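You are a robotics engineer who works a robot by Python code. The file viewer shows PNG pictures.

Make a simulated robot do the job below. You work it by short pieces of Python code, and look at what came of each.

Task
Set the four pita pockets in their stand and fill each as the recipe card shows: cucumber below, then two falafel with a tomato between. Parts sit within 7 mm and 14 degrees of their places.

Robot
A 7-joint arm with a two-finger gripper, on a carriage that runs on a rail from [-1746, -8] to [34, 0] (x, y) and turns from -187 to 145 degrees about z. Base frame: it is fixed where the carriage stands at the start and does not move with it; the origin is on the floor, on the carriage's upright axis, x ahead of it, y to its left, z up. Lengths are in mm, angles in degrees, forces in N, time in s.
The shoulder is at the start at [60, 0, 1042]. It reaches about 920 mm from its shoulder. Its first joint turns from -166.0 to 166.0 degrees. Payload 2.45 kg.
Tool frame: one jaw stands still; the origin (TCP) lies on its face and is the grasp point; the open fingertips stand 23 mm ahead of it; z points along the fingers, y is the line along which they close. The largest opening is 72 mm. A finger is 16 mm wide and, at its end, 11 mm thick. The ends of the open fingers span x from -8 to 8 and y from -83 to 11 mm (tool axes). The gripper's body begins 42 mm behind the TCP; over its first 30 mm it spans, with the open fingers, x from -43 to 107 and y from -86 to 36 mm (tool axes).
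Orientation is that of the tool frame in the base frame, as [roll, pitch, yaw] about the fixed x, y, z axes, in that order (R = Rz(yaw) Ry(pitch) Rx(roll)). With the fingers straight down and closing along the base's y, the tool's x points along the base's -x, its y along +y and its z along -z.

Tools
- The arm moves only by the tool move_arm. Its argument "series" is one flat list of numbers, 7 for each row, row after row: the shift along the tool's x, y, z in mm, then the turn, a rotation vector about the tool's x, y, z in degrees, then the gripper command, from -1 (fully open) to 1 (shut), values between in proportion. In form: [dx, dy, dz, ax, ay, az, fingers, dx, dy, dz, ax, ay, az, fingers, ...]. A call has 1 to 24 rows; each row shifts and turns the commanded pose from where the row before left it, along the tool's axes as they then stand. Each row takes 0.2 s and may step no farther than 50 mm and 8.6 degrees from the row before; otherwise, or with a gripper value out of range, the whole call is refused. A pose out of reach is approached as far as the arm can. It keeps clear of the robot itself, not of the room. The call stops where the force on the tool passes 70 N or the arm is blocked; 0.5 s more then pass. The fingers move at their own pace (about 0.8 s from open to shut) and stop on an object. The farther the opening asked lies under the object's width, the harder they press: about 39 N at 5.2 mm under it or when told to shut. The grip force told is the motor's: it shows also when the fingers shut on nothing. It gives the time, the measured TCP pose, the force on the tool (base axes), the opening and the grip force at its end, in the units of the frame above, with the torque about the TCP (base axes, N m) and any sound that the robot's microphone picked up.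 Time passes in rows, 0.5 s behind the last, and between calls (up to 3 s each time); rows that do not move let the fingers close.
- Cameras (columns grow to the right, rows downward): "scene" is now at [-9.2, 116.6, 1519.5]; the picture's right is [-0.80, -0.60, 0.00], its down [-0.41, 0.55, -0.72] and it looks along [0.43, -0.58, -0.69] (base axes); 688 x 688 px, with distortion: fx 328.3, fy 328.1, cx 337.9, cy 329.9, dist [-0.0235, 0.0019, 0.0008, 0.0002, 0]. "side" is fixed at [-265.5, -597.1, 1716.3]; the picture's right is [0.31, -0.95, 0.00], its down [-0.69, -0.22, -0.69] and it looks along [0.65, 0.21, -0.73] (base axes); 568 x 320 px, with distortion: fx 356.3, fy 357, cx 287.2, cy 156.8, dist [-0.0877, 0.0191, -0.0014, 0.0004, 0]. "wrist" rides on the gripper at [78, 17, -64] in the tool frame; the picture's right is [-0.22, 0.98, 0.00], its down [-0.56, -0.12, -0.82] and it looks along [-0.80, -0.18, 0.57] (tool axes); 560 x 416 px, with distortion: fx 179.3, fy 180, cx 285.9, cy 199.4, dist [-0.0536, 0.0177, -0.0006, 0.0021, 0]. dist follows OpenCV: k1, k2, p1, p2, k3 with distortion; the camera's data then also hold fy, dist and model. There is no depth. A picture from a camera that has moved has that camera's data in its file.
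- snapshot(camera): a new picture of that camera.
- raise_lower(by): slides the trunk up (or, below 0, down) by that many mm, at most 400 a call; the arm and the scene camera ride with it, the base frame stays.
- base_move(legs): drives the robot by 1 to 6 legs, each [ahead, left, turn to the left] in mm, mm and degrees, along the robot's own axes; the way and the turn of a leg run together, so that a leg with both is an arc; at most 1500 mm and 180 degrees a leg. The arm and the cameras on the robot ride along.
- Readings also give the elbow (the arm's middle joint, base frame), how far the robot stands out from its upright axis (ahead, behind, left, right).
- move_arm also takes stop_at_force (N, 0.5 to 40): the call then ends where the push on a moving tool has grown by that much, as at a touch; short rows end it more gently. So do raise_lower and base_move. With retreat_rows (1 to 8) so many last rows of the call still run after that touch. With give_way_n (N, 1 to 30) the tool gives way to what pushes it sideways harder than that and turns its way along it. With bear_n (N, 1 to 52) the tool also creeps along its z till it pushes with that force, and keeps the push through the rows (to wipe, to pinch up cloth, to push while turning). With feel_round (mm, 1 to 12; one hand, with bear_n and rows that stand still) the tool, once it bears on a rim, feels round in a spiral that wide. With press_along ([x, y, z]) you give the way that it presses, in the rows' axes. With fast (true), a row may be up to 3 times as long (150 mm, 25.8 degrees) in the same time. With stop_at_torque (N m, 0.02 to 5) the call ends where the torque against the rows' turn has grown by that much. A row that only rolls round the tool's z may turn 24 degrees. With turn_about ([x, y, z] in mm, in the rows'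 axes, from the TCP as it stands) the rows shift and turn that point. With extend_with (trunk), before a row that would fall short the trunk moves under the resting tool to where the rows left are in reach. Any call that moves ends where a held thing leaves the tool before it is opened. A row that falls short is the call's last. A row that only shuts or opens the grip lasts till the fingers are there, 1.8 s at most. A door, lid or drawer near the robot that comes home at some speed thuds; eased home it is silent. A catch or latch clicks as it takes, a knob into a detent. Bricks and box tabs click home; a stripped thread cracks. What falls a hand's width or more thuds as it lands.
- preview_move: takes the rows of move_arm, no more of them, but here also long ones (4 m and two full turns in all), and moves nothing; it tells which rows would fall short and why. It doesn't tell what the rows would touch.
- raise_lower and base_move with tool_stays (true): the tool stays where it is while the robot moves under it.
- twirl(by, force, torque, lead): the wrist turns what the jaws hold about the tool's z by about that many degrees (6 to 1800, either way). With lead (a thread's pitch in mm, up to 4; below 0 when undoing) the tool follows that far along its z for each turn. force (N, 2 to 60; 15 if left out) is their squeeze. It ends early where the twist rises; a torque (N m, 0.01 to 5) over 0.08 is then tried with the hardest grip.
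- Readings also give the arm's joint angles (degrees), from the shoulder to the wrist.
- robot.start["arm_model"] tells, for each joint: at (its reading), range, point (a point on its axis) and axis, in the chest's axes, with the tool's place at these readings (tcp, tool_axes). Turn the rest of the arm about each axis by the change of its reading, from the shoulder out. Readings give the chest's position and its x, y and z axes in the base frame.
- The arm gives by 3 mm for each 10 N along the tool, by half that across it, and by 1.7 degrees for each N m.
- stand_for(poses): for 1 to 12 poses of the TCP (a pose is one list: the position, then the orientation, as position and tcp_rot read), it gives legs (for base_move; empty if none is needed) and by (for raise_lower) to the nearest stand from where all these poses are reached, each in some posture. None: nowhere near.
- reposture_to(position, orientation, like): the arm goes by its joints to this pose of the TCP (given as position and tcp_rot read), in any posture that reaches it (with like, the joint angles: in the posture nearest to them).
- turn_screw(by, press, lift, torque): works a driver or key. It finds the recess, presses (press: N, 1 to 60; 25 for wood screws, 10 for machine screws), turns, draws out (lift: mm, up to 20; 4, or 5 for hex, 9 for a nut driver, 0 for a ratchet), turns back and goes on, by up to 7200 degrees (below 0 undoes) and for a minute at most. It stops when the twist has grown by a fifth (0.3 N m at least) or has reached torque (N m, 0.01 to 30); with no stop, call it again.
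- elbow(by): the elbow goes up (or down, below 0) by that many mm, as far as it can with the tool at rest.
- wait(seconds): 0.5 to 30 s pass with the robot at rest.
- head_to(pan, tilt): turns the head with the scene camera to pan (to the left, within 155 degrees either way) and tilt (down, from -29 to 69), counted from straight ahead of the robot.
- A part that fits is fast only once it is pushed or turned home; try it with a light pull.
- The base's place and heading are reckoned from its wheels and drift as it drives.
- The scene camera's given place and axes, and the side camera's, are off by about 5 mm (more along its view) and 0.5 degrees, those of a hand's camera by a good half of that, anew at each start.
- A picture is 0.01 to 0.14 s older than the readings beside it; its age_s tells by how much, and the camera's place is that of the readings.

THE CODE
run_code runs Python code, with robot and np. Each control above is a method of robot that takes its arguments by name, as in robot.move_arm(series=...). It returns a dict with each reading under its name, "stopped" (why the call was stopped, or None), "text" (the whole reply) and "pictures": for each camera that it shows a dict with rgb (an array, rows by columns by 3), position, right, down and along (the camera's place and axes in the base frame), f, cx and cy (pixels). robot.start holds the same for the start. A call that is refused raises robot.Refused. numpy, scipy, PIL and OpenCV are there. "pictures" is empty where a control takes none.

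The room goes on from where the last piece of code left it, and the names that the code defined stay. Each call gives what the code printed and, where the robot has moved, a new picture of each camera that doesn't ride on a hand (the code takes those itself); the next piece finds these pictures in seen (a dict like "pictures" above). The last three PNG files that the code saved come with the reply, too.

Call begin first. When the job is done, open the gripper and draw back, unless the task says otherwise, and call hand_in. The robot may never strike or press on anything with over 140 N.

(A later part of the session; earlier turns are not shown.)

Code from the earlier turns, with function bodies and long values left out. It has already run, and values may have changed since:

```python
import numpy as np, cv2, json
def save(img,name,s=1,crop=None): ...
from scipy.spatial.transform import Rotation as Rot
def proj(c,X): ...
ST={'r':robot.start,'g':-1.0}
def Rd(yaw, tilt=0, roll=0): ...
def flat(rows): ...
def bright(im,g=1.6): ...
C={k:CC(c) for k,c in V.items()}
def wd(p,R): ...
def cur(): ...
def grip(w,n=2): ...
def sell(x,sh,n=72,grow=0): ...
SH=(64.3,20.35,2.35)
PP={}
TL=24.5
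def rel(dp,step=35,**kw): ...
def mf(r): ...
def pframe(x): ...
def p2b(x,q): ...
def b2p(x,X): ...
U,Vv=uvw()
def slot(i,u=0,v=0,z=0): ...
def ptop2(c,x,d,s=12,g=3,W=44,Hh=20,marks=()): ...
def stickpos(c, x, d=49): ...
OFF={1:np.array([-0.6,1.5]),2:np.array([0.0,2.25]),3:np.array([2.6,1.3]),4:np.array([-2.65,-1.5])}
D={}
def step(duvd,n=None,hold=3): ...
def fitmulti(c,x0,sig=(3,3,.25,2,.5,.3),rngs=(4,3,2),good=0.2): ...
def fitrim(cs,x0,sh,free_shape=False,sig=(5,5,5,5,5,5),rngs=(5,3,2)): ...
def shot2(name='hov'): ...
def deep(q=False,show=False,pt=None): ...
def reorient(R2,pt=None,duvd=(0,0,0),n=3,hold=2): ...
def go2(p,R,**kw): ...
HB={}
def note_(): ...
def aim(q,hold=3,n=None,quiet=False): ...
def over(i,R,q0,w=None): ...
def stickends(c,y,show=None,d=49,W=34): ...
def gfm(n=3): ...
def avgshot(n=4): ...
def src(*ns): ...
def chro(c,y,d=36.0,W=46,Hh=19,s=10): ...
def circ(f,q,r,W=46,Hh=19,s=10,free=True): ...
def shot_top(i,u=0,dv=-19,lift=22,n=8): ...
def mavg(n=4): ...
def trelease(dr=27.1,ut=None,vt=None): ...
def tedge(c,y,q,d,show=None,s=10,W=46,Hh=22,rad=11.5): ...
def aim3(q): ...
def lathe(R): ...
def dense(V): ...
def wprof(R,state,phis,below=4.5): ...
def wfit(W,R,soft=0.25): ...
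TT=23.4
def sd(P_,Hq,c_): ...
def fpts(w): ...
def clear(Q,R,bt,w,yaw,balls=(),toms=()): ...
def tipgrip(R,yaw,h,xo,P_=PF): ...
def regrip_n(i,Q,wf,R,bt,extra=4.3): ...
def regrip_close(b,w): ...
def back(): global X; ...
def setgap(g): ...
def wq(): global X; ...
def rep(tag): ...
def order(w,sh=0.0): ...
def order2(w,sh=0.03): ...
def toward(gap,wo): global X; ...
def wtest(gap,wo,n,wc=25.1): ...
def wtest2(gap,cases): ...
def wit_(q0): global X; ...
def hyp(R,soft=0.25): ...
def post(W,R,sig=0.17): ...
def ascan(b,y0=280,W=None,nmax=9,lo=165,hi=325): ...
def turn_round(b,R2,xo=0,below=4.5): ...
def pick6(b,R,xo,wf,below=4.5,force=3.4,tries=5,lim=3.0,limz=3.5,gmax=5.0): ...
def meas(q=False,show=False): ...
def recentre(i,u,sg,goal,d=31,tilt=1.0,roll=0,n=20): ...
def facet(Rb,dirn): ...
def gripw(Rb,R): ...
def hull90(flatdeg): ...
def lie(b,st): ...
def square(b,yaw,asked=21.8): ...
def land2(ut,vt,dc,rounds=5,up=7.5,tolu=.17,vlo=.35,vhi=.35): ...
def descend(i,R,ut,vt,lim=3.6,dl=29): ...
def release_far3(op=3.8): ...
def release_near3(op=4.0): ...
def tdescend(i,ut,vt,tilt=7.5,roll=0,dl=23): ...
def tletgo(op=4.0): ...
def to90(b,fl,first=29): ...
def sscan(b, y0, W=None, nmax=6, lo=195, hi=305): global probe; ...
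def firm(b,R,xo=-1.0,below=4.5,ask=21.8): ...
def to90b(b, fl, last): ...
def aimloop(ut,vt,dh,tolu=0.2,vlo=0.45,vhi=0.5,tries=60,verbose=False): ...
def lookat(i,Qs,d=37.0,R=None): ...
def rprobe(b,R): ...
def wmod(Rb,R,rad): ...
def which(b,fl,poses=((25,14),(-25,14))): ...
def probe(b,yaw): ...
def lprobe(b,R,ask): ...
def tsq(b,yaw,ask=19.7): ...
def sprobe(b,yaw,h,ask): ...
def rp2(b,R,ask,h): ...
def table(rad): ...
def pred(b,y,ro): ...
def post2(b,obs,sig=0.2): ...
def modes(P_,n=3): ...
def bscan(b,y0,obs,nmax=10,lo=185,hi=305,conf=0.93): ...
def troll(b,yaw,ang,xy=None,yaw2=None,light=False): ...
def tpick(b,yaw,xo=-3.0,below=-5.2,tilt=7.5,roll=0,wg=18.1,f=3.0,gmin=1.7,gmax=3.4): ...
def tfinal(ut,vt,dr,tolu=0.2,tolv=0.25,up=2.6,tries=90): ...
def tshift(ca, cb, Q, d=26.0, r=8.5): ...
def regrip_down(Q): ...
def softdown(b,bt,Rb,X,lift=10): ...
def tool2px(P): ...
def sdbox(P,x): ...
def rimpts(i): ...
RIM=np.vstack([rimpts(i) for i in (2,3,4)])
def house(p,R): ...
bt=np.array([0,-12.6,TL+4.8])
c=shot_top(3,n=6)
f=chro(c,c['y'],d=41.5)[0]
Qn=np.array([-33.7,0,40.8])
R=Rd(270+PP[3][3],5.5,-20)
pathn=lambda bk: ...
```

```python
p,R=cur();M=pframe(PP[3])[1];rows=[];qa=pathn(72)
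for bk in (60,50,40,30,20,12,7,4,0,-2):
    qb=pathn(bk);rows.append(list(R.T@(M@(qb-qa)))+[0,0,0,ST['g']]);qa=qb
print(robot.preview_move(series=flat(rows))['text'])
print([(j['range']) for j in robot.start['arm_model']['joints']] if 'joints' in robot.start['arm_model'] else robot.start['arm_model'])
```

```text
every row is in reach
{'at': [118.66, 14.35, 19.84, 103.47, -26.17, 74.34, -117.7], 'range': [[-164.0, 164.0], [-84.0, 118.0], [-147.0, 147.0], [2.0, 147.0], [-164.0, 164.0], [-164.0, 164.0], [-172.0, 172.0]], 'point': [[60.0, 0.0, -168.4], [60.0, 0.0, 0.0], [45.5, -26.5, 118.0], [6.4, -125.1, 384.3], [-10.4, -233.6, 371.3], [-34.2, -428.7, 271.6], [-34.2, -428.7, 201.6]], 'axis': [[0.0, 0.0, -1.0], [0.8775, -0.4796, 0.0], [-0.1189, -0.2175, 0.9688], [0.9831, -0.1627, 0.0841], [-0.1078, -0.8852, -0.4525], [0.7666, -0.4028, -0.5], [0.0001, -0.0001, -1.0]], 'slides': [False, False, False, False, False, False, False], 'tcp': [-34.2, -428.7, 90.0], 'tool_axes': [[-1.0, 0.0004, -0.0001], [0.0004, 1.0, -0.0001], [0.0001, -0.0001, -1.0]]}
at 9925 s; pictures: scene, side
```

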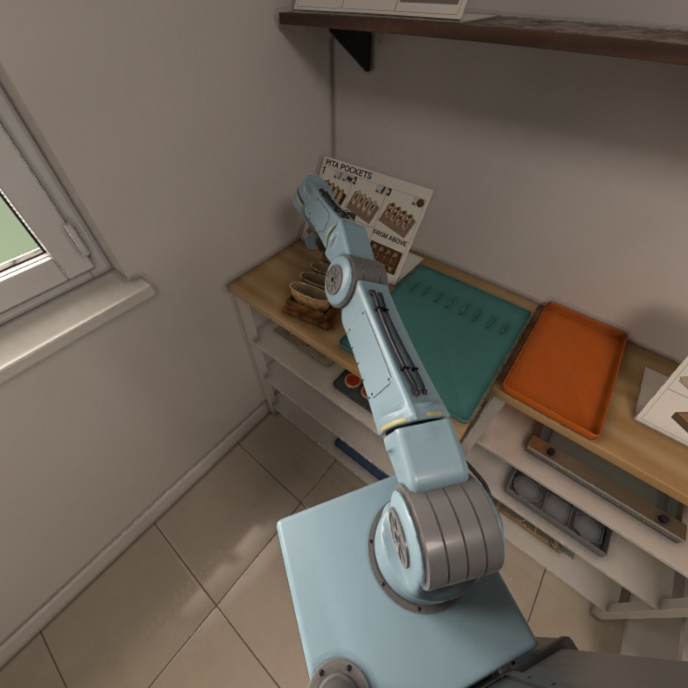

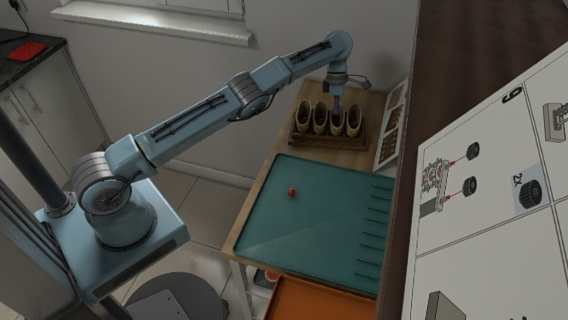

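```python
for bk in (55,40,28,20,12):
    aim(pathn(bk));print(np.round(ST['r']['joint angles']))
    if D['F'][2]>0.7:break
c=C['hov'];p,R=c['tcp'];print(house(p,R),Rot.from_matrix(R.T@cur()[1]).as_rotvec(degrees=True).round(2))
im=cv2.resize(bright(c['rgb'],1.8),None,fx=2,fy=2,interpolation=cv2.INTER_CUBIC);save(im,'w.png')
```

```text
aim [-30.3   3.3 -14.2] ball [-30.39   2.36 -14.58] F [-0.06, 0.06, -0.16] pita [0.97 0.59] yaw -0.51 roll [-0.3  0. ]
[   8.   77.   28.   19.  -85.  121. -172.]
  aim [-30.3   2.4   0.8] ball [-31.19   2.9    0.71] F [0.04, -0.06, -0.33] pita [0.9  0.55] yaw -0.53 roll [-0.4 -0.1]
[  10.   76.   29.   24.  -84.  117. -167.]
  aim [-30.3    1.68  12.8 ] ball [-29.93   1.31  11.75] F [0.1, -0.19, -0.02] pita [0.87 0.63] yaw -0.53 roll [-0.6 -0.1]
[   9.   78.   28.   22.  -84.  117. -168.]
  aim [-30.3   1.2  20.8] ball [-30.33   0.26  20.43] F [-0.27, 0.13, -0.17] pita [0.97 0.59] yaw -0.46 roll [-0.5 -0. ]
[   9.   79.   28.   21.  -84.  116. -167.]
Traceback (most recent call last):
  File "code143", line 7, in aim
    step(e,n=n or int(np.ceil(np.linalg.norm(e)/(5 if np.linalg.norm(e)>6 else 1.5)+1e-6)),hold=hold);meas(q=True)
                                                                                                      ~~~~^^^^^^^^
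  File "code432", line 4, in meas
    WS.append(ST['r']['width']);return _meas0(q=q,show=show)
                                       ~~~~~~^^^^^^^^^^^^^^^
  File "code143", line 2, in meas
    (deep if D['i']<4 else own)(q=True,show=show,pt=HB['bt'])
    ~~~~~~~~~~~~~~~~~~~~~~~~~~~^^^^^^^^^^^^^^^^^^^^^^^^^^^^^^
  File "code106", line 25, in deep
    assert ok and e2<0.4 and np.linalg.norm(D['F'])<3,'guard'
           ^^^^^^^^^^^^^^^^^^^^^^^^^^^^^^^^^^^^^^^^^^
AssertionError: guard
at 9931 s; pictures: scene, side
```

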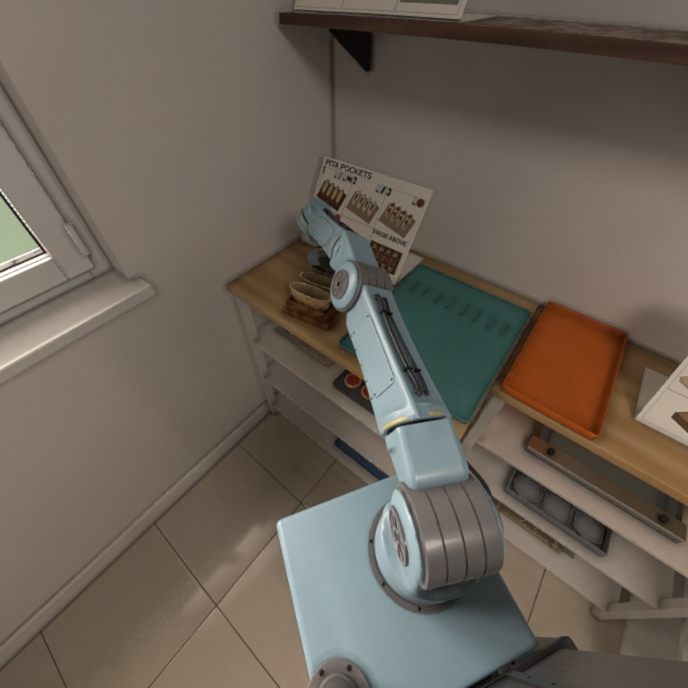

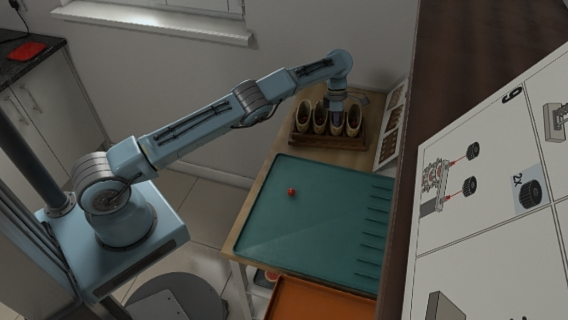

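```python
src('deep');print(ST['r']['text']);print(D['F'],D['tx'],D['x'],D['y'])
c=C['hov']
im=cv2.resize(bright(c['rgb'],1.8),None,fx=2,fy=2,interpolation=cv2.INTER_CUBIC)
for X,col in ((D['x'],(0,255,0)),(D['y'],(255,255,0))):
    for q_ in proj(c,sell(X,SH)): cv2.circle(im,(int(q_[0]*2+.5),int(q_[1]*2+.5)),1,col,-1)
save(im,'w.png')
```

```text
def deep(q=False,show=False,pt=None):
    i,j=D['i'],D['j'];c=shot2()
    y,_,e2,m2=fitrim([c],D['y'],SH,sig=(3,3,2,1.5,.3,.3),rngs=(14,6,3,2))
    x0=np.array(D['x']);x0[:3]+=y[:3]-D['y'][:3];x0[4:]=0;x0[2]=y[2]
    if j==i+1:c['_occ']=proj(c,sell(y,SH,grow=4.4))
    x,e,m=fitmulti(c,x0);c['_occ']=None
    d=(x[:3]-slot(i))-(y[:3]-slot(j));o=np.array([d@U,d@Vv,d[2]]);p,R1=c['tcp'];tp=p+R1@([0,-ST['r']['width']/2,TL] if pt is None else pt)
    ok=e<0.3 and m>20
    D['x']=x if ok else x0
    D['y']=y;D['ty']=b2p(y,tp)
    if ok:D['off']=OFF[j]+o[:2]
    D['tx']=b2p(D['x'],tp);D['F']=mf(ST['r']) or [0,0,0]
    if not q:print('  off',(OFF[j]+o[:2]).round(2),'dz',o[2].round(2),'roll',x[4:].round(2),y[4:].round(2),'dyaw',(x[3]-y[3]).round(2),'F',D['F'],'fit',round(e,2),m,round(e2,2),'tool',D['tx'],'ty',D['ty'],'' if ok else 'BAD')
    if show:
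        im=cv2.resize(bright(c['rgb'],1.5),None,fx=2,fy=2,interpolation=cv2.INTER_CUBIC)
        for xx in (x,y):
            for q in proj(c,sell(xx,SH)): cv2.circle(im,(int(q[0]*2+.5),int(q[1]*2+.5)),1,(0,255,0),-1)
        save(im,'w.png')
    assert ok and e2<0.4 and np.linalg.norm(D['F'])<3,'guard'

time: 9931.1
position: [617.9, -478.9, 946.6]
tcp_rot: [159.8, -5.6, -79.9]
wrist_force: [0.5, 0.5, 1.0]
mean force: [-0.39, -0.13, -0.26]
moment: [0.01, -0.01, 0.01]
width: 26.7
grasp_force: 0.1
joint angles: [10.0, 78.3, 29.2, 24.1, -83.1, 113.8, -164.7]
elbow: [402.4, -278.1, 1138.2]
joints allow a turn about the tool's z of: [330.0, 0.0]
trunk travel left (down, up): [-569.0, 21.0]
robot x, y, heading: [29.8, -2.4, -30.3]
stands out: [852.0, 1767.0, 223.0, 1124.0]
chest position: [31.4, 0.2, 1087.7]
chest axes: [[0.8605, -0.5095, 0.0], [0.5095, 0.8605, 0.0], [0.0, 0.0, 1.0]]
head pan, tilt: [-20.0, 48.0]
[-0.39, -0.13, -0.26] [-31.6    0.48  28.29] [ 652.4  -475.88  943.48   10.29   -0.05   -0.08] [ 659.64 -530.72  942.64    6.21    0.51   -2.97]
at 9931 s; pictures: w.png
```

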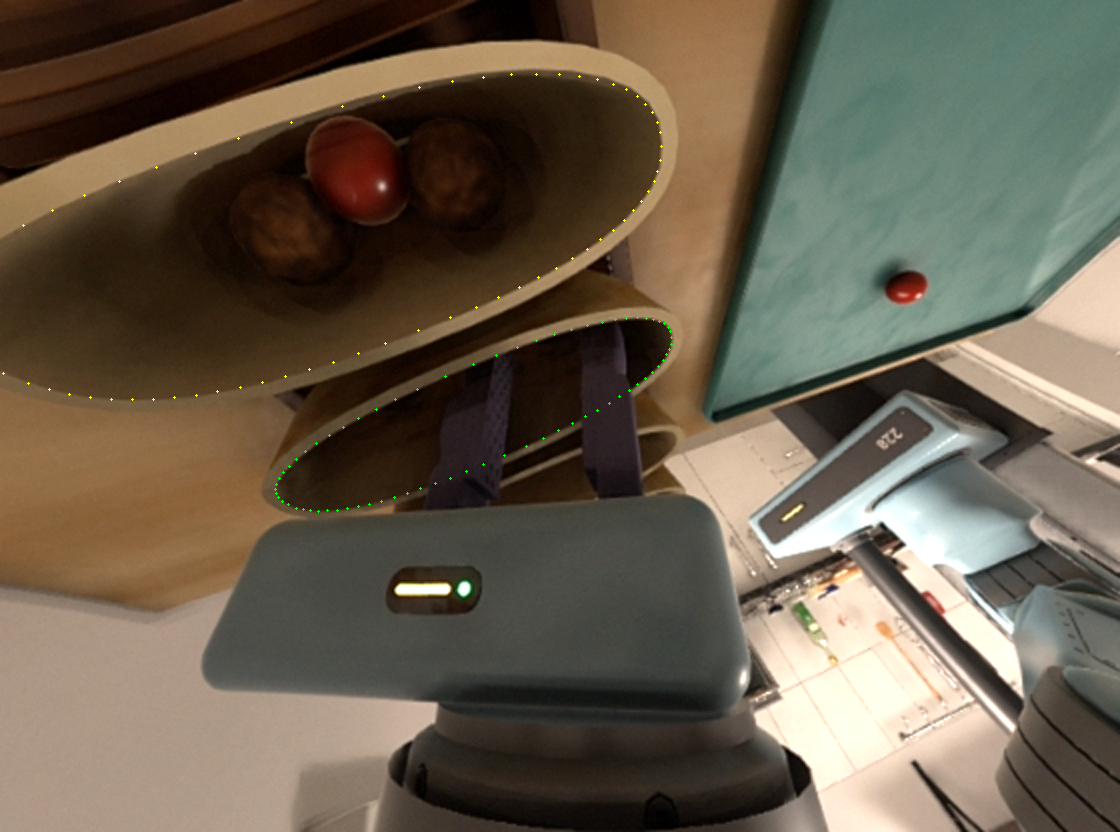

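```python
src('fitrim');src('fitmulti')
c=C['hov'];y0=PP[4].copy();y0[:3]+=D['x'][:3]-PP[3][:3]
y,_,e2,m2=fitrim([c],y0,SH,sig=(3,3,2,1.5,.3,.3),rngs=(6,3,2));print(y0,y,e2,m2)
c['_occ']=proj(c,sell(y,SH,grow=4.4));x,e,m=fitmulti(c,D['x']);c['_occ']=None;print(x,e,m)
im=cv2.resize(bright(c['rgb'],1.8),None,fx=2,fy=2,interpolation=cv2.INTER_CUBIC)
for X,col in ((x,(0,255,0)),(y,(255,255,0))):
    for q_ in proj(c,sell(X,SH)): cv2.circle(im,(int(q_[0]*2+.5),int(q_[1]*2+.5)),1,col,-1)
save(im[:560,:760],'w.png')
```

```text
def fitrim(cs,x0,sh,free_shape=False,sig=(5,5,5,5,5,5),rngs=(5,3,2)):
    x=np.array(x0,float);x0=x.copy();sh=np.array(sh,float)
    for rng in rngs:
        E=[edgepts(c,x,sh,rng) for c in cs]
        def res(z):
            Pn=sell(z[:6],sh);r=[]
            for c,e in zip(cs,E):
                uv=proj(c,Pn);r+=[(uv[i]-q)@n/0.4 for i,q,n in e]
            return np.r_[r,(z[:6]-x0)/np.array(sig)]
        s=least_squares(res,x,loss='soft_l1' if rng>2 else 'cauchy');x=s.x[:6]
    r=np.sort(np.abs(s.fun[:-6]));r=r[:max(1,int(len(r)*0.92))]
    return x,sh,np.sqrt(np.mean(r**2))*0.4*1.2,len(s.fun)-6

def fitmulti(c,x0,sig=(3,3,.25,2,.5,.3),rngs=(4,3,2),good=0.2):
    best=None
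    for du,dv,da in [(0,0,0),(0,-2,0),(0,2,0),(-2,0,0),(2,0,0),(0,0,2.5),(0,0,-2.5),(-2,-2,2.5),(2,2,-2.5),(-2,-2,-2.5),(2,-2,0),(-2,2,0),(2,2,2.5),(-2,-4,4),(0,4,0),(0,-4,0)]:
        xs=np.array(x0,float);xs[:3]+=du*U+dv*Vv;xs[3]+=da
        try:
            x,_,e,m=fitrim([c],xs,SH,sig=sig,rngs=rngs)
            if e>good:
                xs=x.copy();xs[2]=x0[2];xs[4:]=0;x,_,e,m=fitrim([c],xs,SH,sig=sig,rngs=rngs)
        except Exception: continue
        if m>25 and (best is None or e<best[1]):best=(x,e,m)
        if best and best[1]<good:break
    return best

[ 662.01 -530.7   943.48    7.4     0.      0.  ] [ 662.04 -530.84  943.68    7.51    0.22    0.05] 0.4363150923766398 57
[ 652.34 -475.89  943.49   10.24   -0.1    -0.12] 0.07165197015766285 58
at 9931 s; pictures: w.png
```

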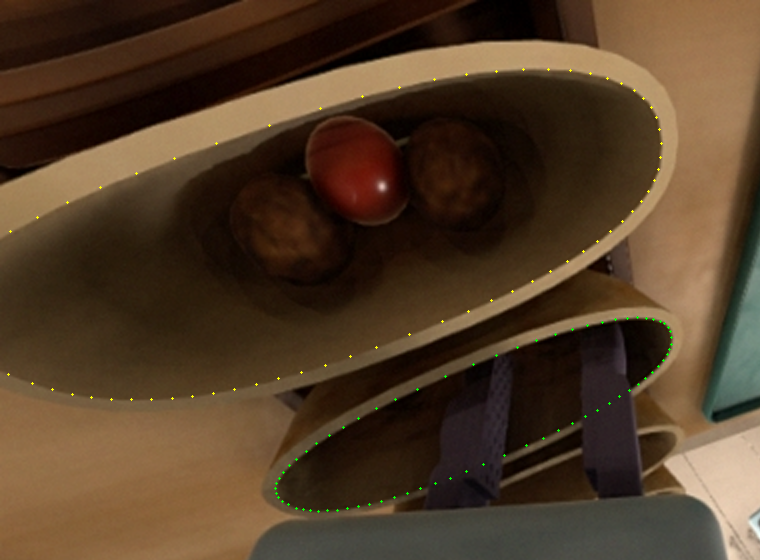

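```python
deep_old=deep
def deep2(q=False,show=False,pt=None):
    i,j=D['i'],D['j'];c=shot2()
    y,_,e2,m2=fitrim([c],D['y'],SH,sig=(3,3,2,1.5,.3,.3),rngs=(7,3,2))
    x0=np.array(D['x']);x0[:3]+=y[:3]-D['y'][:3];x0[4:]=0
    c['_occ']=proj(c,sell(y,SH,grow=4.4))
    x,e,m=fitmulti(c,x0,sig=(3,3,.8,2,.5,.3));c['_occ']=None
    d=(x[:3]-slot(i))-(y[:3]-slot(j));o=np.array([d@U,d@Vv,d[2]]);p,R1=c['tcp'];tp=p+R1@pt
    ok=e<0.3 and m>20
    D['x']=x if ok else x0
    D['y']=y;D['ty']=b2p(y,tp)
    if ok:D['off']=OFF[j]+o[:2]
    D['tx']=b2p(D['x'],tp);D['F']=mf(ST['r']) or [0,0,0];D['fit']=(round(e,2),m,round(e2,2))
    if not q:print('  off',D['off'].round(2),'fit',D['fit'],'tool',D['tx'],'ty',D['ty'],D['F'])
    assert ok and e2<1.0 and np.linalg.norm(D['F'])<3,'guard'
deep=deep2;D['x'],D['y']=x,y
meas();note_()
for bk in (8,5,3):
    aim(pathn(bk));print(D['fit'])
    if D['F'][2]>0.5:break
c=C['hov'];save(cv2.resize(bright(c['rgb'],1.8),None,fx=2,fy=2,interpolation=cv2.INTER_CUBIC)[200:620,150:760],'w.png')
```

```text
ball [-31.61   0.53  28.33] F [-0.39, -0.13, -0.26] pita [0.87 0.67] yaw -0.60 roll [-0.4 -0.1]
  aim [-32.34   0.48  32.8 ] ball [-31.6    0.47  33.19] F [0.15, -0.22, -0.43] pita [0.96 0.62] yaw -0.63 roll [-0.5 -0. ]
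(np.float64(0.08), 49, np.float64(0.14))
  aim [-32.85   0.3   35.8 ] ball [-32.23   0.87  35.97] F [0.24, -0.16, 0.22] pita [0.94 0.63] yaw -0.67 roll [-0.5 -0. ]
(np.float64(0.12), 46, np.float64(0.14))
  aim [-33.19   0.18  37.8 ] ball [-33.09   0.16  37.3 ] F [-0.01, 0.12, 0.09] pita [0.95 0.68] yaw -0.65 roll [-0.4 -0. ]
(np.float64(0.1), 45, np.float64(0.12))
at 9935 s; pictures: scene, side, w.png
```

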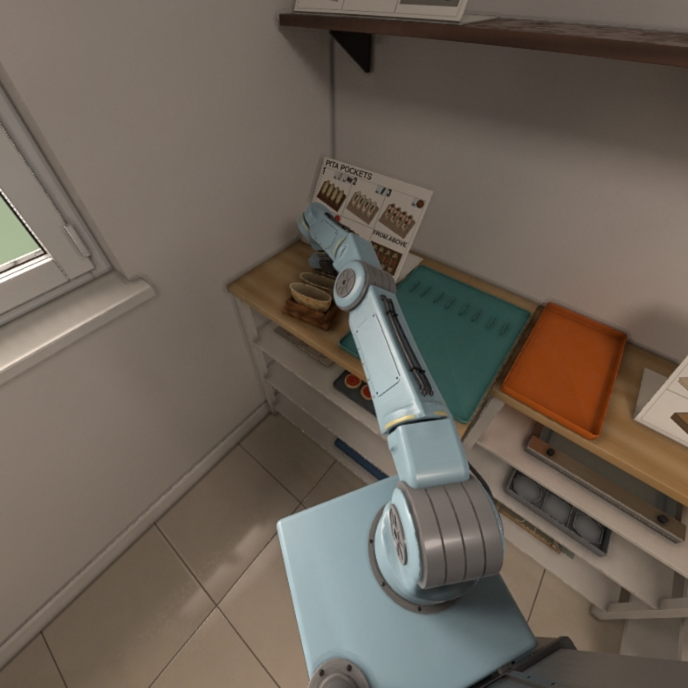

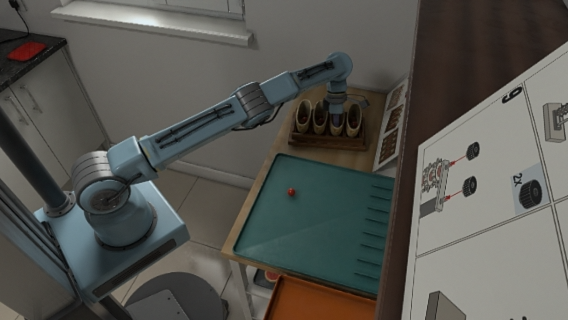

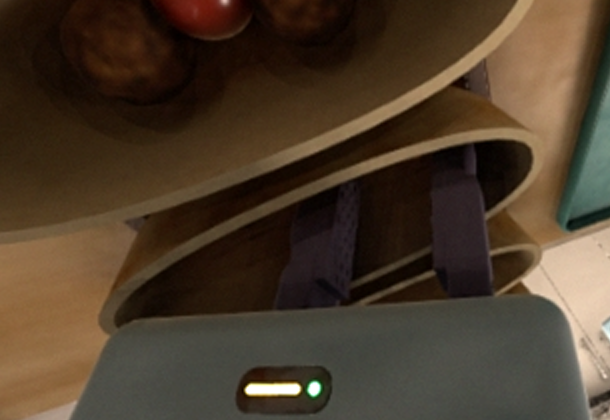

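```python
for bk in (1.7,0.7,0):
    aim(pathn(bk));print(D['fit'])
    if D['F'][2]>0.5:break
c=C['hov'];save(cv2.resize(bright(c['rgb'],1.8),None,fx=2,fy=2,interpolation=cv2.INTER_CUBIC)[200:620,150:760],'w.png')
```

```text
Traceback (most recent call last):
  File "code143", line 7, in aim
    step(e,n=n or int(np.ceil(np.linalg.norm(e)/(5 if np.linalg.norm(e)>6 else 1.5)+1e-6)),hold=hold);meas(q=True)
                                                                                                      ~~~~^^^^^^^^
  File "code432", line 4, in meas
    WS.append(ST['r']['width']);return _meas0(q=q,show=show)
                                       ~~~~~~^^^^^^^^^^^^^^^
  File "code143", line 2, in meas
    (deep if D['i']<4 else own)(q=True,show=show,pt=HB['bt'])
    ~~~~~~~~~~~~~~~~~~~~~~~~~~~^^^^^^^^^^^^^^^^^^^^^^^^^^^^^^
  File "code535", line 15, in deep2
    assert ok and e2<1.0 and np.linalg.norm(D['F'])<3,'guard'
           ^^^^^^^^^^^^^^^^^^^^^^^^^^^^^^^^^^^^^^^^^^
AssertionError: guard
at 9936 s; pictures: scene, side
```

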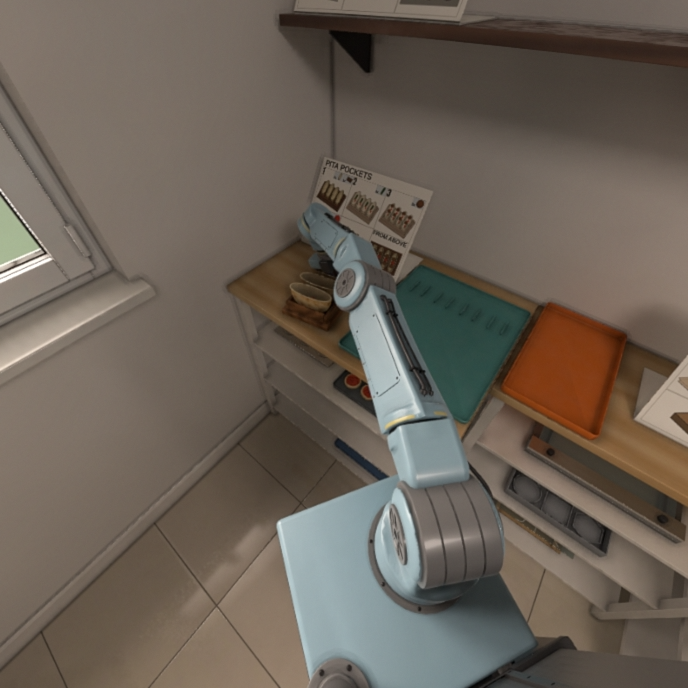

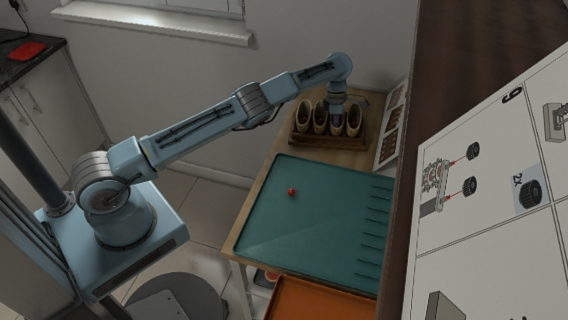

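```python
print(D['F'],D['fit'],D['tx'],D['ty'],D['x'],D['y'])
c=C['hov']
im=cv2.resize(bright(c['rgb'],1.8),None,fx=2,fy=2,interpolation=cv2.INTER_CUBIC)
for X,col in ((D['x'],(0,255,0)),(D['y'],(255,255,0))):
    for q_ in proj(c,sell(X,SH)): cv2.circle(im,(int(q_[0]*2+.5),int(q_[1]*2+.5)),1,col,-1)
save(im[:620,:760],'w.png')
```

```text
[-1.11, -0.35, 3.07] (np.float64(0.11), 44, np.float64(0.15)) [-33.25   1.03  38.83] [-35.85  54.29  38.29] [ 652.18 -476.47  943.67   11.36   -0.54   -0.19] [ 662.02 -531.15  943.13    7.52    0.32   -0.02]
at 9936 s; pictures: w.png
```

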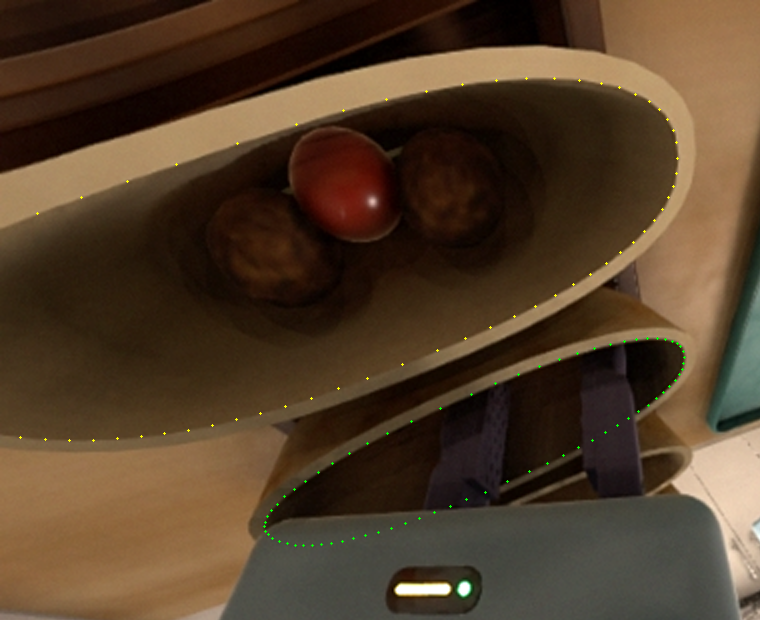

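```python
step([0,0,-2.2],n=2);meas();
for q in ([-34.0,0.3,37.0],[-34.3,0.3,38.0],[-34.4,0.3,38.8]):
    aim(q);print(D['fit'])
    if D['F'][2]>0.5:break
```

```text
ball [-33.29  -0.2   37.33] F [0.13, -0.51, -0.02] pita [1.04 0.56] yaw -0.47 roll [-0.6  0. ]
  aim [-34.    0.3  37. ] ball [-33.5    0.45  37.22] F [-0.15, -0.12, 0.03] pita [0.87 0.59] yaw -0.85 roll [-0.5  0. ]
(np.float64(0.13), 45, np.float64(0.14))
  aim [-34.3   0.3  38. ] ball [-33.41   0.43  38.26] F [-0.27, -0.17, 1.39] pita [0.54 0.82] yaw -0.60 roll [-0.7 -0.1]
(np.float64(0.11), 44, np.float64(0.16))
at 9939 s; pictures: scene, side
```

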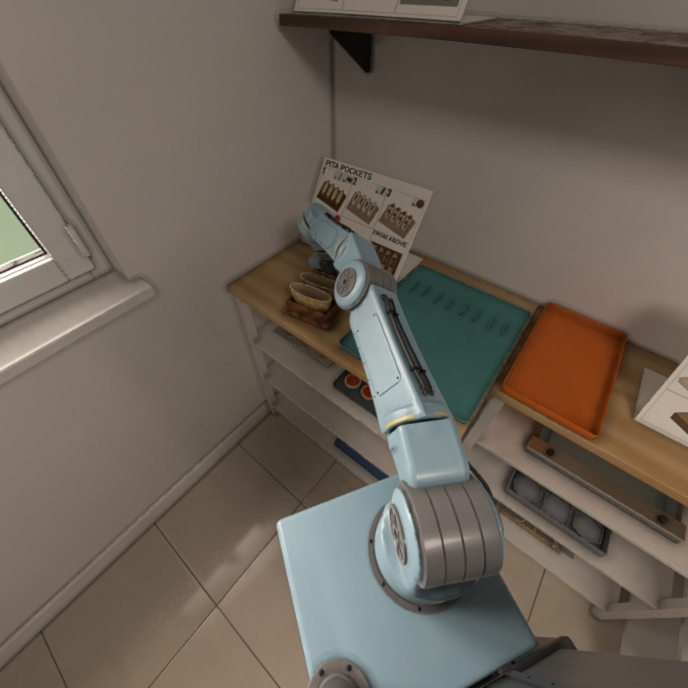

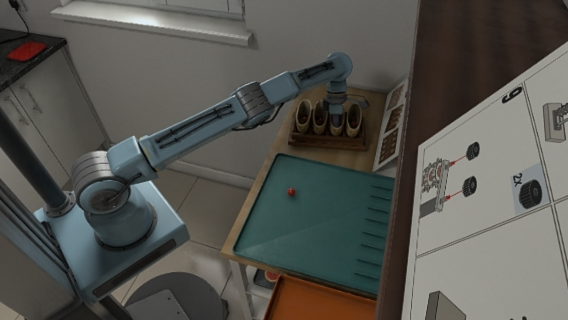

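```python
def fm(n=12):
    Fs=[];Ms=[]
    for k in range(n):
        r=robot.move_arm(series=flat([[0,0,0,0,0,0,ST['g']]]*2));ST['r']=r;Fs.append(mf(r) or r['wrist_force']);Ms.append(r['moment'])
    return np.mean(Fs,0),np.mean(Ms,0)
F1,M1=fm(8);meas();print(F1.round(2),M1.round(3))
c1=avgshot(4)
step([0,0,-2.0],n=2);meas();F0,M0=fm(8);print(F0.round(2),M0.round(3))
Mp=pframe(D['x'])[1];print('F uvd',((F1-F0)@Mp).round(2),'M',((M1-M0)@Mp).round(3))
save(cv2.resize(bright(c1['rgb'],3),None,fx=4,fy=4,interpolation=cv2.INTER_CUBIC)[600:1160,480:1440],'w.png')
```

```text
ball [-33.55   0.71  38.69] F [-0.12, 0.03, 0.98] pita [0.77 0.72] yaw -0.36 roll [-0.9 -0.1]
[-0.39 -0.11  1.22] [ 0.    0.03 -0.  ]
  ball [-33.79  -0.14  36.6 ] F [0.15, 0.01, 0.04] pita [0.27 1.15] yaw -0.19 roll [-0.5  0. ]
[ 0.04 -0.11  0.06] [-0.    0.   -0.01]
F uvd [-0.43  0.08 -1.16] M [ 0.01  0.03 -0.01]
at 9948 s; pictures: scene, side, w.png
```

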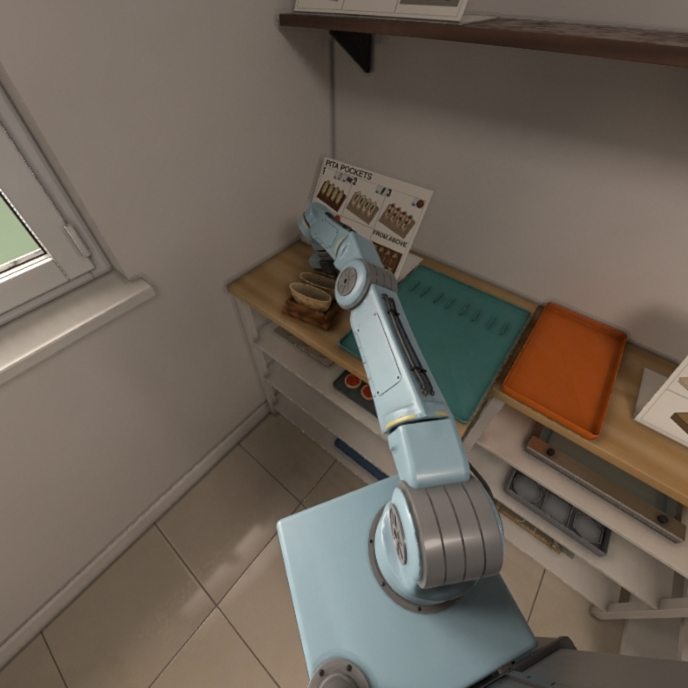

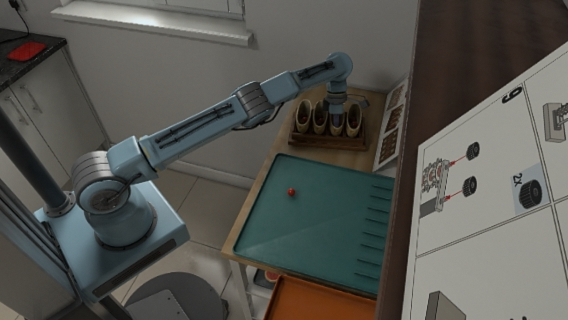

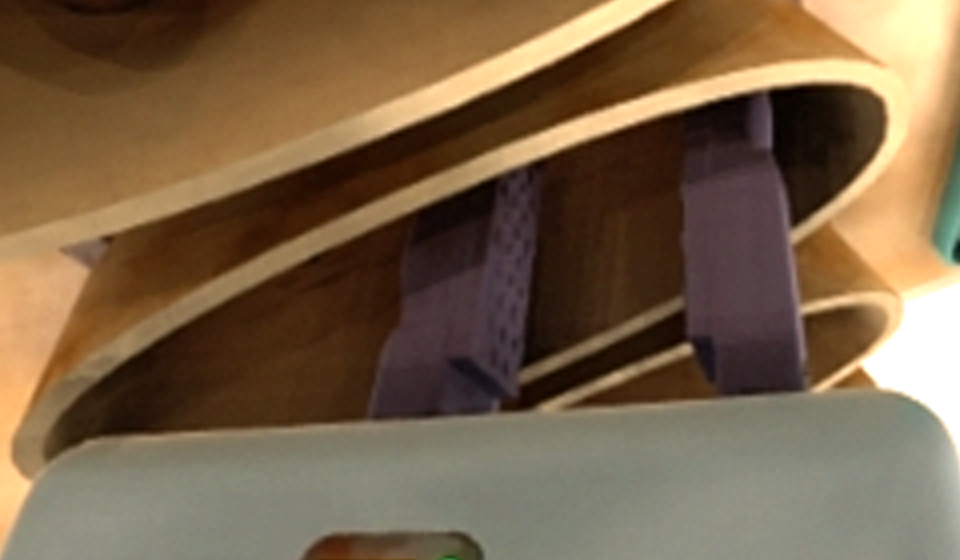

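```python
HB['bt']=np.array([-1.5,-12.4,TT+4.5])
R2=Rd(270+PP[3][3],6.5,-22);reorient(R2,pt=HB['bt'],n=3);meas();D['ks']=[];note_();print(np.round(ST['r']['joint angles']))
for q in ([-33.3,0.1,37.6],[-33.5,0.1,38.6],[-33.6,0.1,39.4],[-33.6,0.1,40.1]):
    aim(q);print(D['fit'],ST['r']['moment'])
    if D['F'][2]>1.2:break
```

```text
ball [-33.52   0.5   36.81] F [0.08, 0.15, -0.14] pita [3.38 0.23] yaw 0.84 roll [-0.6  4.2]
[  11.   79.   35.   26.  -90.  114. -162.]
  aim [-33.3   0.1  37.6] ball [-33.33   0.63  36.77] F [0.14, 0.07, 0.14] pita [3.38 0.13] yaw 1.07 roll [-0.6  4.4]
(np.float64(0.09), 46, np.float64(0.58)) [0.02, -0.01, -0.01]
  aim [-33.5   0.1  38.6] ball [-32.93  -0.3   37.8 ] F [-0.19, 0.05, 0.78] pita [4.11 0.23] yaw 0.96 roll [-0.9  4.4]
(np.float64(0.1), 44, np.float64(0.57)) [-0.02, -0.01, 0.0]
  aim [-33.6   0.1  39.4] ball [-32.92  -0.33  38.01] F [-0.65, 0.06, 1.96] pita [4.06 0.27] yaw 0.90 roll [-1.1  4.4]
(np.float64(0.1), 43, np.float64(0.56)) [-0.02, -0.05, 0.0]
at 9952 s; pictures: scene, side
```

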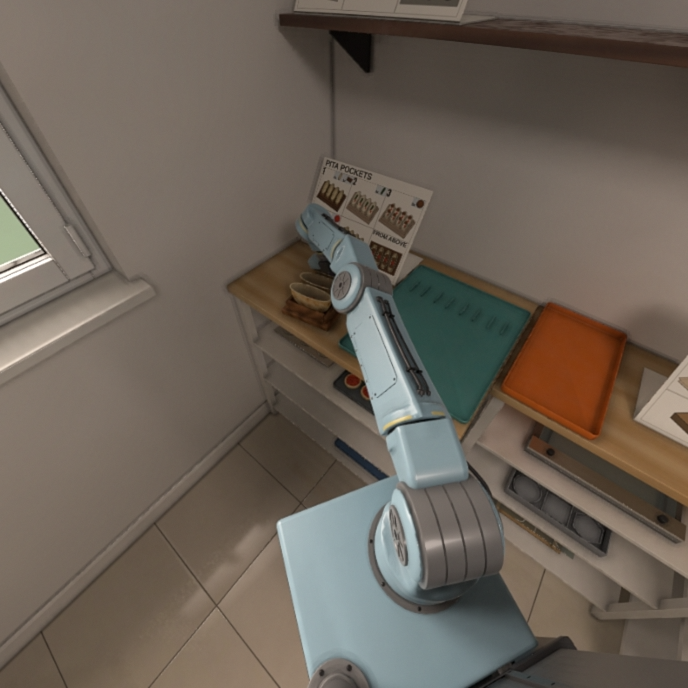

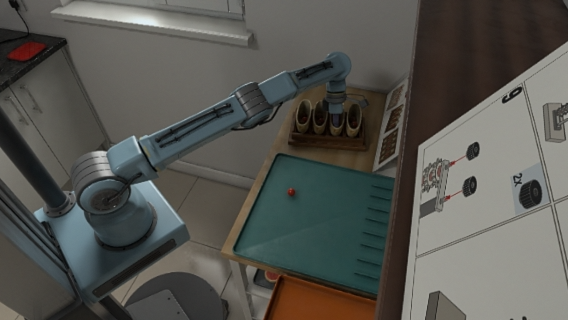

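```python
F1,M1=fm(5);c1=avgshot(3);x1=D['x'].copy();y1=D['y'].copy()
step([0,0,-2.5],n=2);F0,M0=fm(5)
print('F uvd',((F1-F0)@Mp).round(2),'M',((M1-M0)@Mp).round(3),x1,y1)
c=C['hov']
im=cv2.resize(bright(c['rgb'],1.8),None,fx=2,fy=2,interpolation=cv2.INTER_CUBIC)
for X,col in ((x1,(0,255,0)),(y1,(255,255,0))):
    for q_ in proj(c,sell(X,SH)): cv2.circle(im,(int(q_[0]*2+.5),int(q_[1]*2+.5)),1,col,-1)
save(im[:620,:760],'w.png')
```

```text
F uvd [-0.19  0.09 -2.25] M [ 0.02 -0.07 -0.01] [ 650.97 -476.1   943.37    9.63   -0.34   -0.04] [ 657.4  -531.24  942.26    5.33    0.78   -4.43]
at 9958 s; pictures: scene, side, w.png
```

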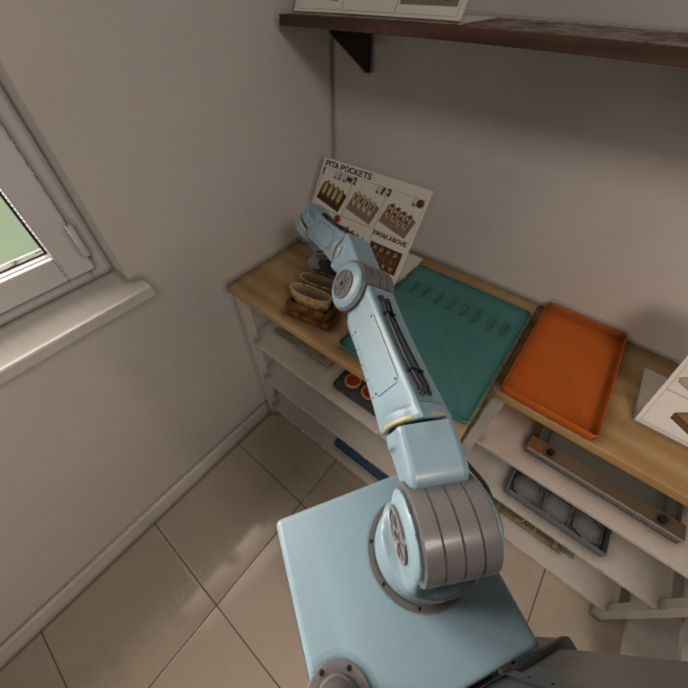

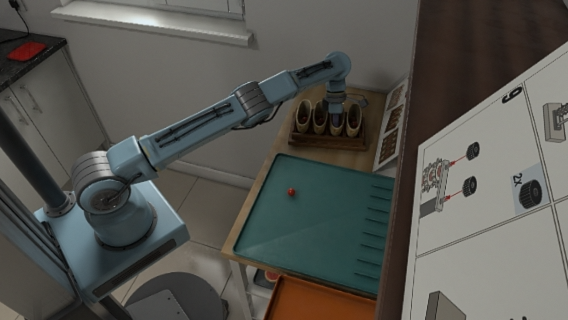

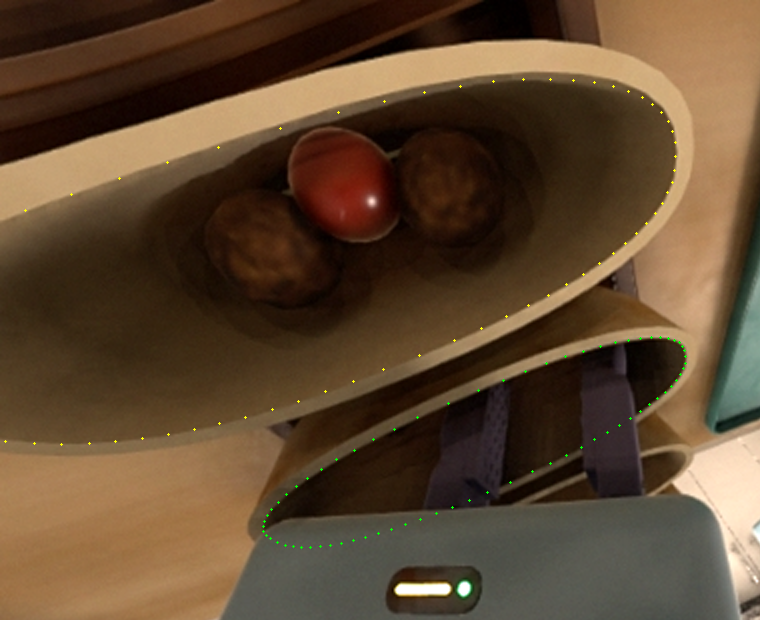

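```python
HB['bt']=np.array([-1.3,-12.4,TT+4.5])
R2=Rd(270+PP[3][3],5.5,-20.5);reorient(R2,pt=HB['bt'],n=3)
def reset_y():
    D['y']=PP[4].copy();D['y'][:3]=[662.0,-531.0,943.4]
reset_y();meas();D['ks']=[];note_();print(D['fit'],D['y'])
for q in ([-33.4,0.1,37.6],[-33.5,0.1,38.6],[-33.6,0.1,39.3]):
    reset_y();aim(q);print(D['fit'],ST['r']['moment'])
    if D['F'][2]>1.6:break
```

```text
ball [-34.16   0.17  36.7 ] F [0.12, 0.28, 0.09] pita [0.09 0.91] yaw -1.25 roll [-0.1 -0. ]
(np.float64(0.14), 48, np.float64(0.12)) [ 662.52 -531.64  944.9     7.48    0.01   -0.  ]
  aim [-33.4   0.1  37.6] ball [-32.74  -0.35  37.62] F [-0.12, -0.36, 0.21] pita [0.04 0.94] yaw -1.30 roll [-0.2 -0.1]
(np.float64(0.1), 45, np.float64(0.13)) [-0.02, -0.02, -0.04]
  aim [-33.5   0.1  38.6] ball [-33.21   0.56  38.94] F [-0.53, 0.15, 0.91] pita [-0.03  0.92] yaw -1.06 roll [-0.3 -0. ]
(np.float64(0.12), 47, np.float64(0.18)) [0.0, 0.0, -0.02]
  aim [-33.6   0.1  39.3] ball [-33.37   0.96  39.42] F [0.84, 0.28, 2.78] pita [-0.17  0.67] yaw -0.63 roll [-0.4 -0. ]
(np.float64(0.12), 47, np.float64(0.14)) [0.0, -0.06, 0.02]
at 9961 s; pictures: scene, side
```

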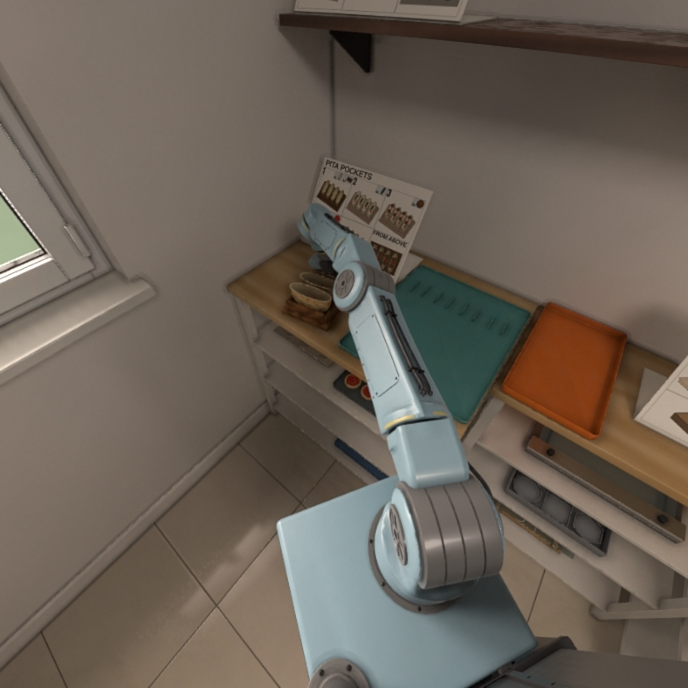

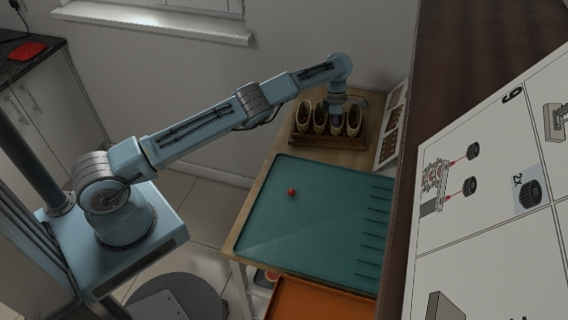

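```python
grip(21,5);print(gfm(3),ST['r']['width'],mf(ST['r']))
reset_y()
try: meas()
except AssertionError: print('guard',D['F'],D['tx'],D['fit'])
```

```text
t 9963.0 pos [616.3, -479.4, 936.1] F [0.6, 0.5, 2.0] w 23.4 gf 17.1 J [11, 79, 35, 25, -88, 113, -163] 
17.000000000000004 23.4 [0.5, 0.26, 1.97]
  ball [-33.03   0.78  39.6 ] F [0.5, 0.26, 1.97] pita [-0.21  0.14] yaw -0.92 roll [-0. -0.]
at 9964 s; pictures: scene, side
```

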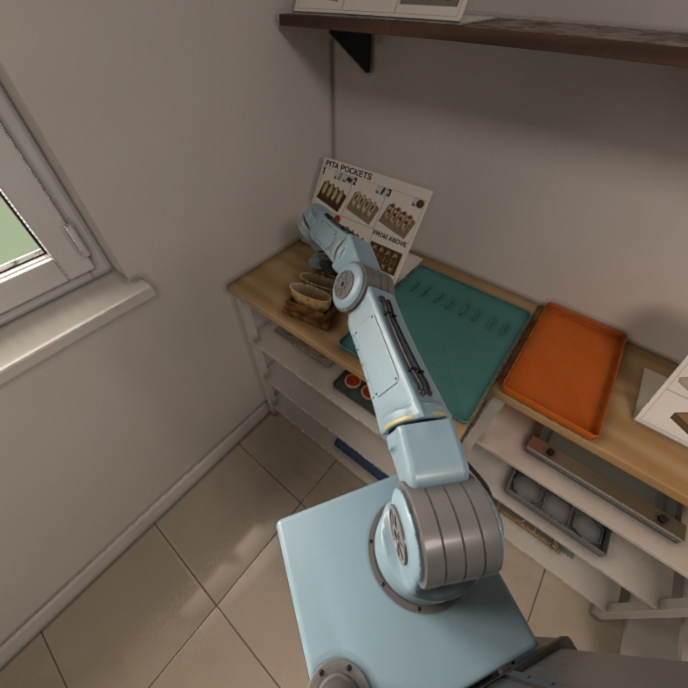

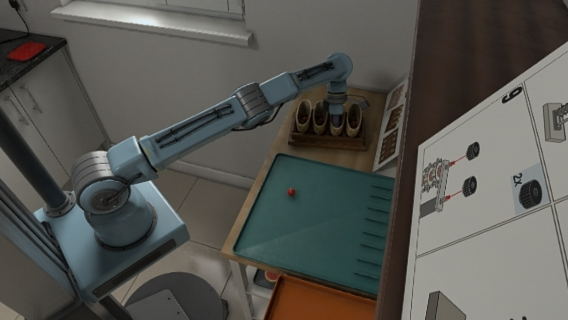

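```python
step([1.0,0,-4],n=4);print(gfm(3),ST['r']['width'],mf(ST['r']));reset_y();meas()
if ST['r']['grasp_force']>12:
    step([2.0,0.3,-8],n=4);print(gfm(4),ST['r']['width'],mf(ST['r']));reset_y();meas()
```

```text
15.0 22.7 [0.47, 0.29, -0.18]
  ball [-32.44   0.51  35.42] F [0.47, 0.29, -0.18] pita [-0.45  0.67] yaw -0.85 roll [-0.4 -0.1]
14.625 22.7 [-0.02, -0.73, -0.01]
  ball [-29.94   0.54  27.19] F [-0.02, -0.73, -0.01] pita [-0.51  0.79] yaw -0.84 roll [-0.3 -0.1]
at 9968 s; pictures: scene, side
```

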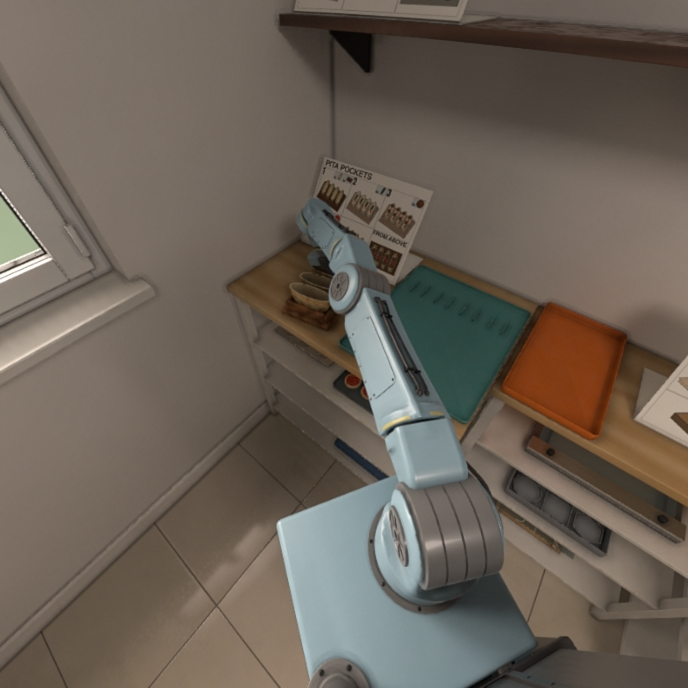

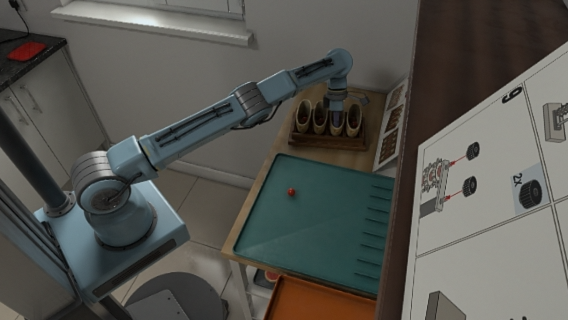

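```python
print(gfm(3))
HB['bt']=np.array([-1.3,-11.5,TT+5.8])
R2=Rd(270+PP[3][3],5.5,-3);reset_y();meas(q=True)
reorient(R2,pt=HB['bt'],duvd=np.array([-13,1.0,29])-D['tx'],n=8);reset_y();meas();print(D['fit'],gfm(2));D['ks']=[];note_()
for d in (32.5,34.3,35.2,36.0,36.7,37.4):
    aim([-13,1.5,d])
    if D['F'][2]>0.6:break
print(gfm(2))
```

```text
14.699999999999998
  ball [-13.45   0.66  29.15] F [0.27, 0.29, 0.05] pita [-0.52  0.67] yaw -0.83 roll [-0.5 -0. ]
(np.float64(0.1), 62, np.float64(0.17)) 14.850000000000001
  aim [-13.    1.5  32.5] ball [-12.53   1.05  33.58] F [0.34, -0.17, 0.21] pita [-0.59  0.68] yaw -0.90 roll [-0.4 -0. ]
  aim [-13.    1.5  34.3] ball [-12.95   1.93  34.55] F [-0.14, -0.2, 0.01] pita [-0.61  0.7 ] yaw -0.90 roll [-0.4 -0.1]
  aim [-13.    1.5  35.2] ball [-12.35   2.21  34.86] F [-0.76, -0.21, 1.78] pita [-0.48  0.85] yaw -0.86 roll [-0.5 -0.1]
14.45
at 9975 s; pictures: scene, side
```

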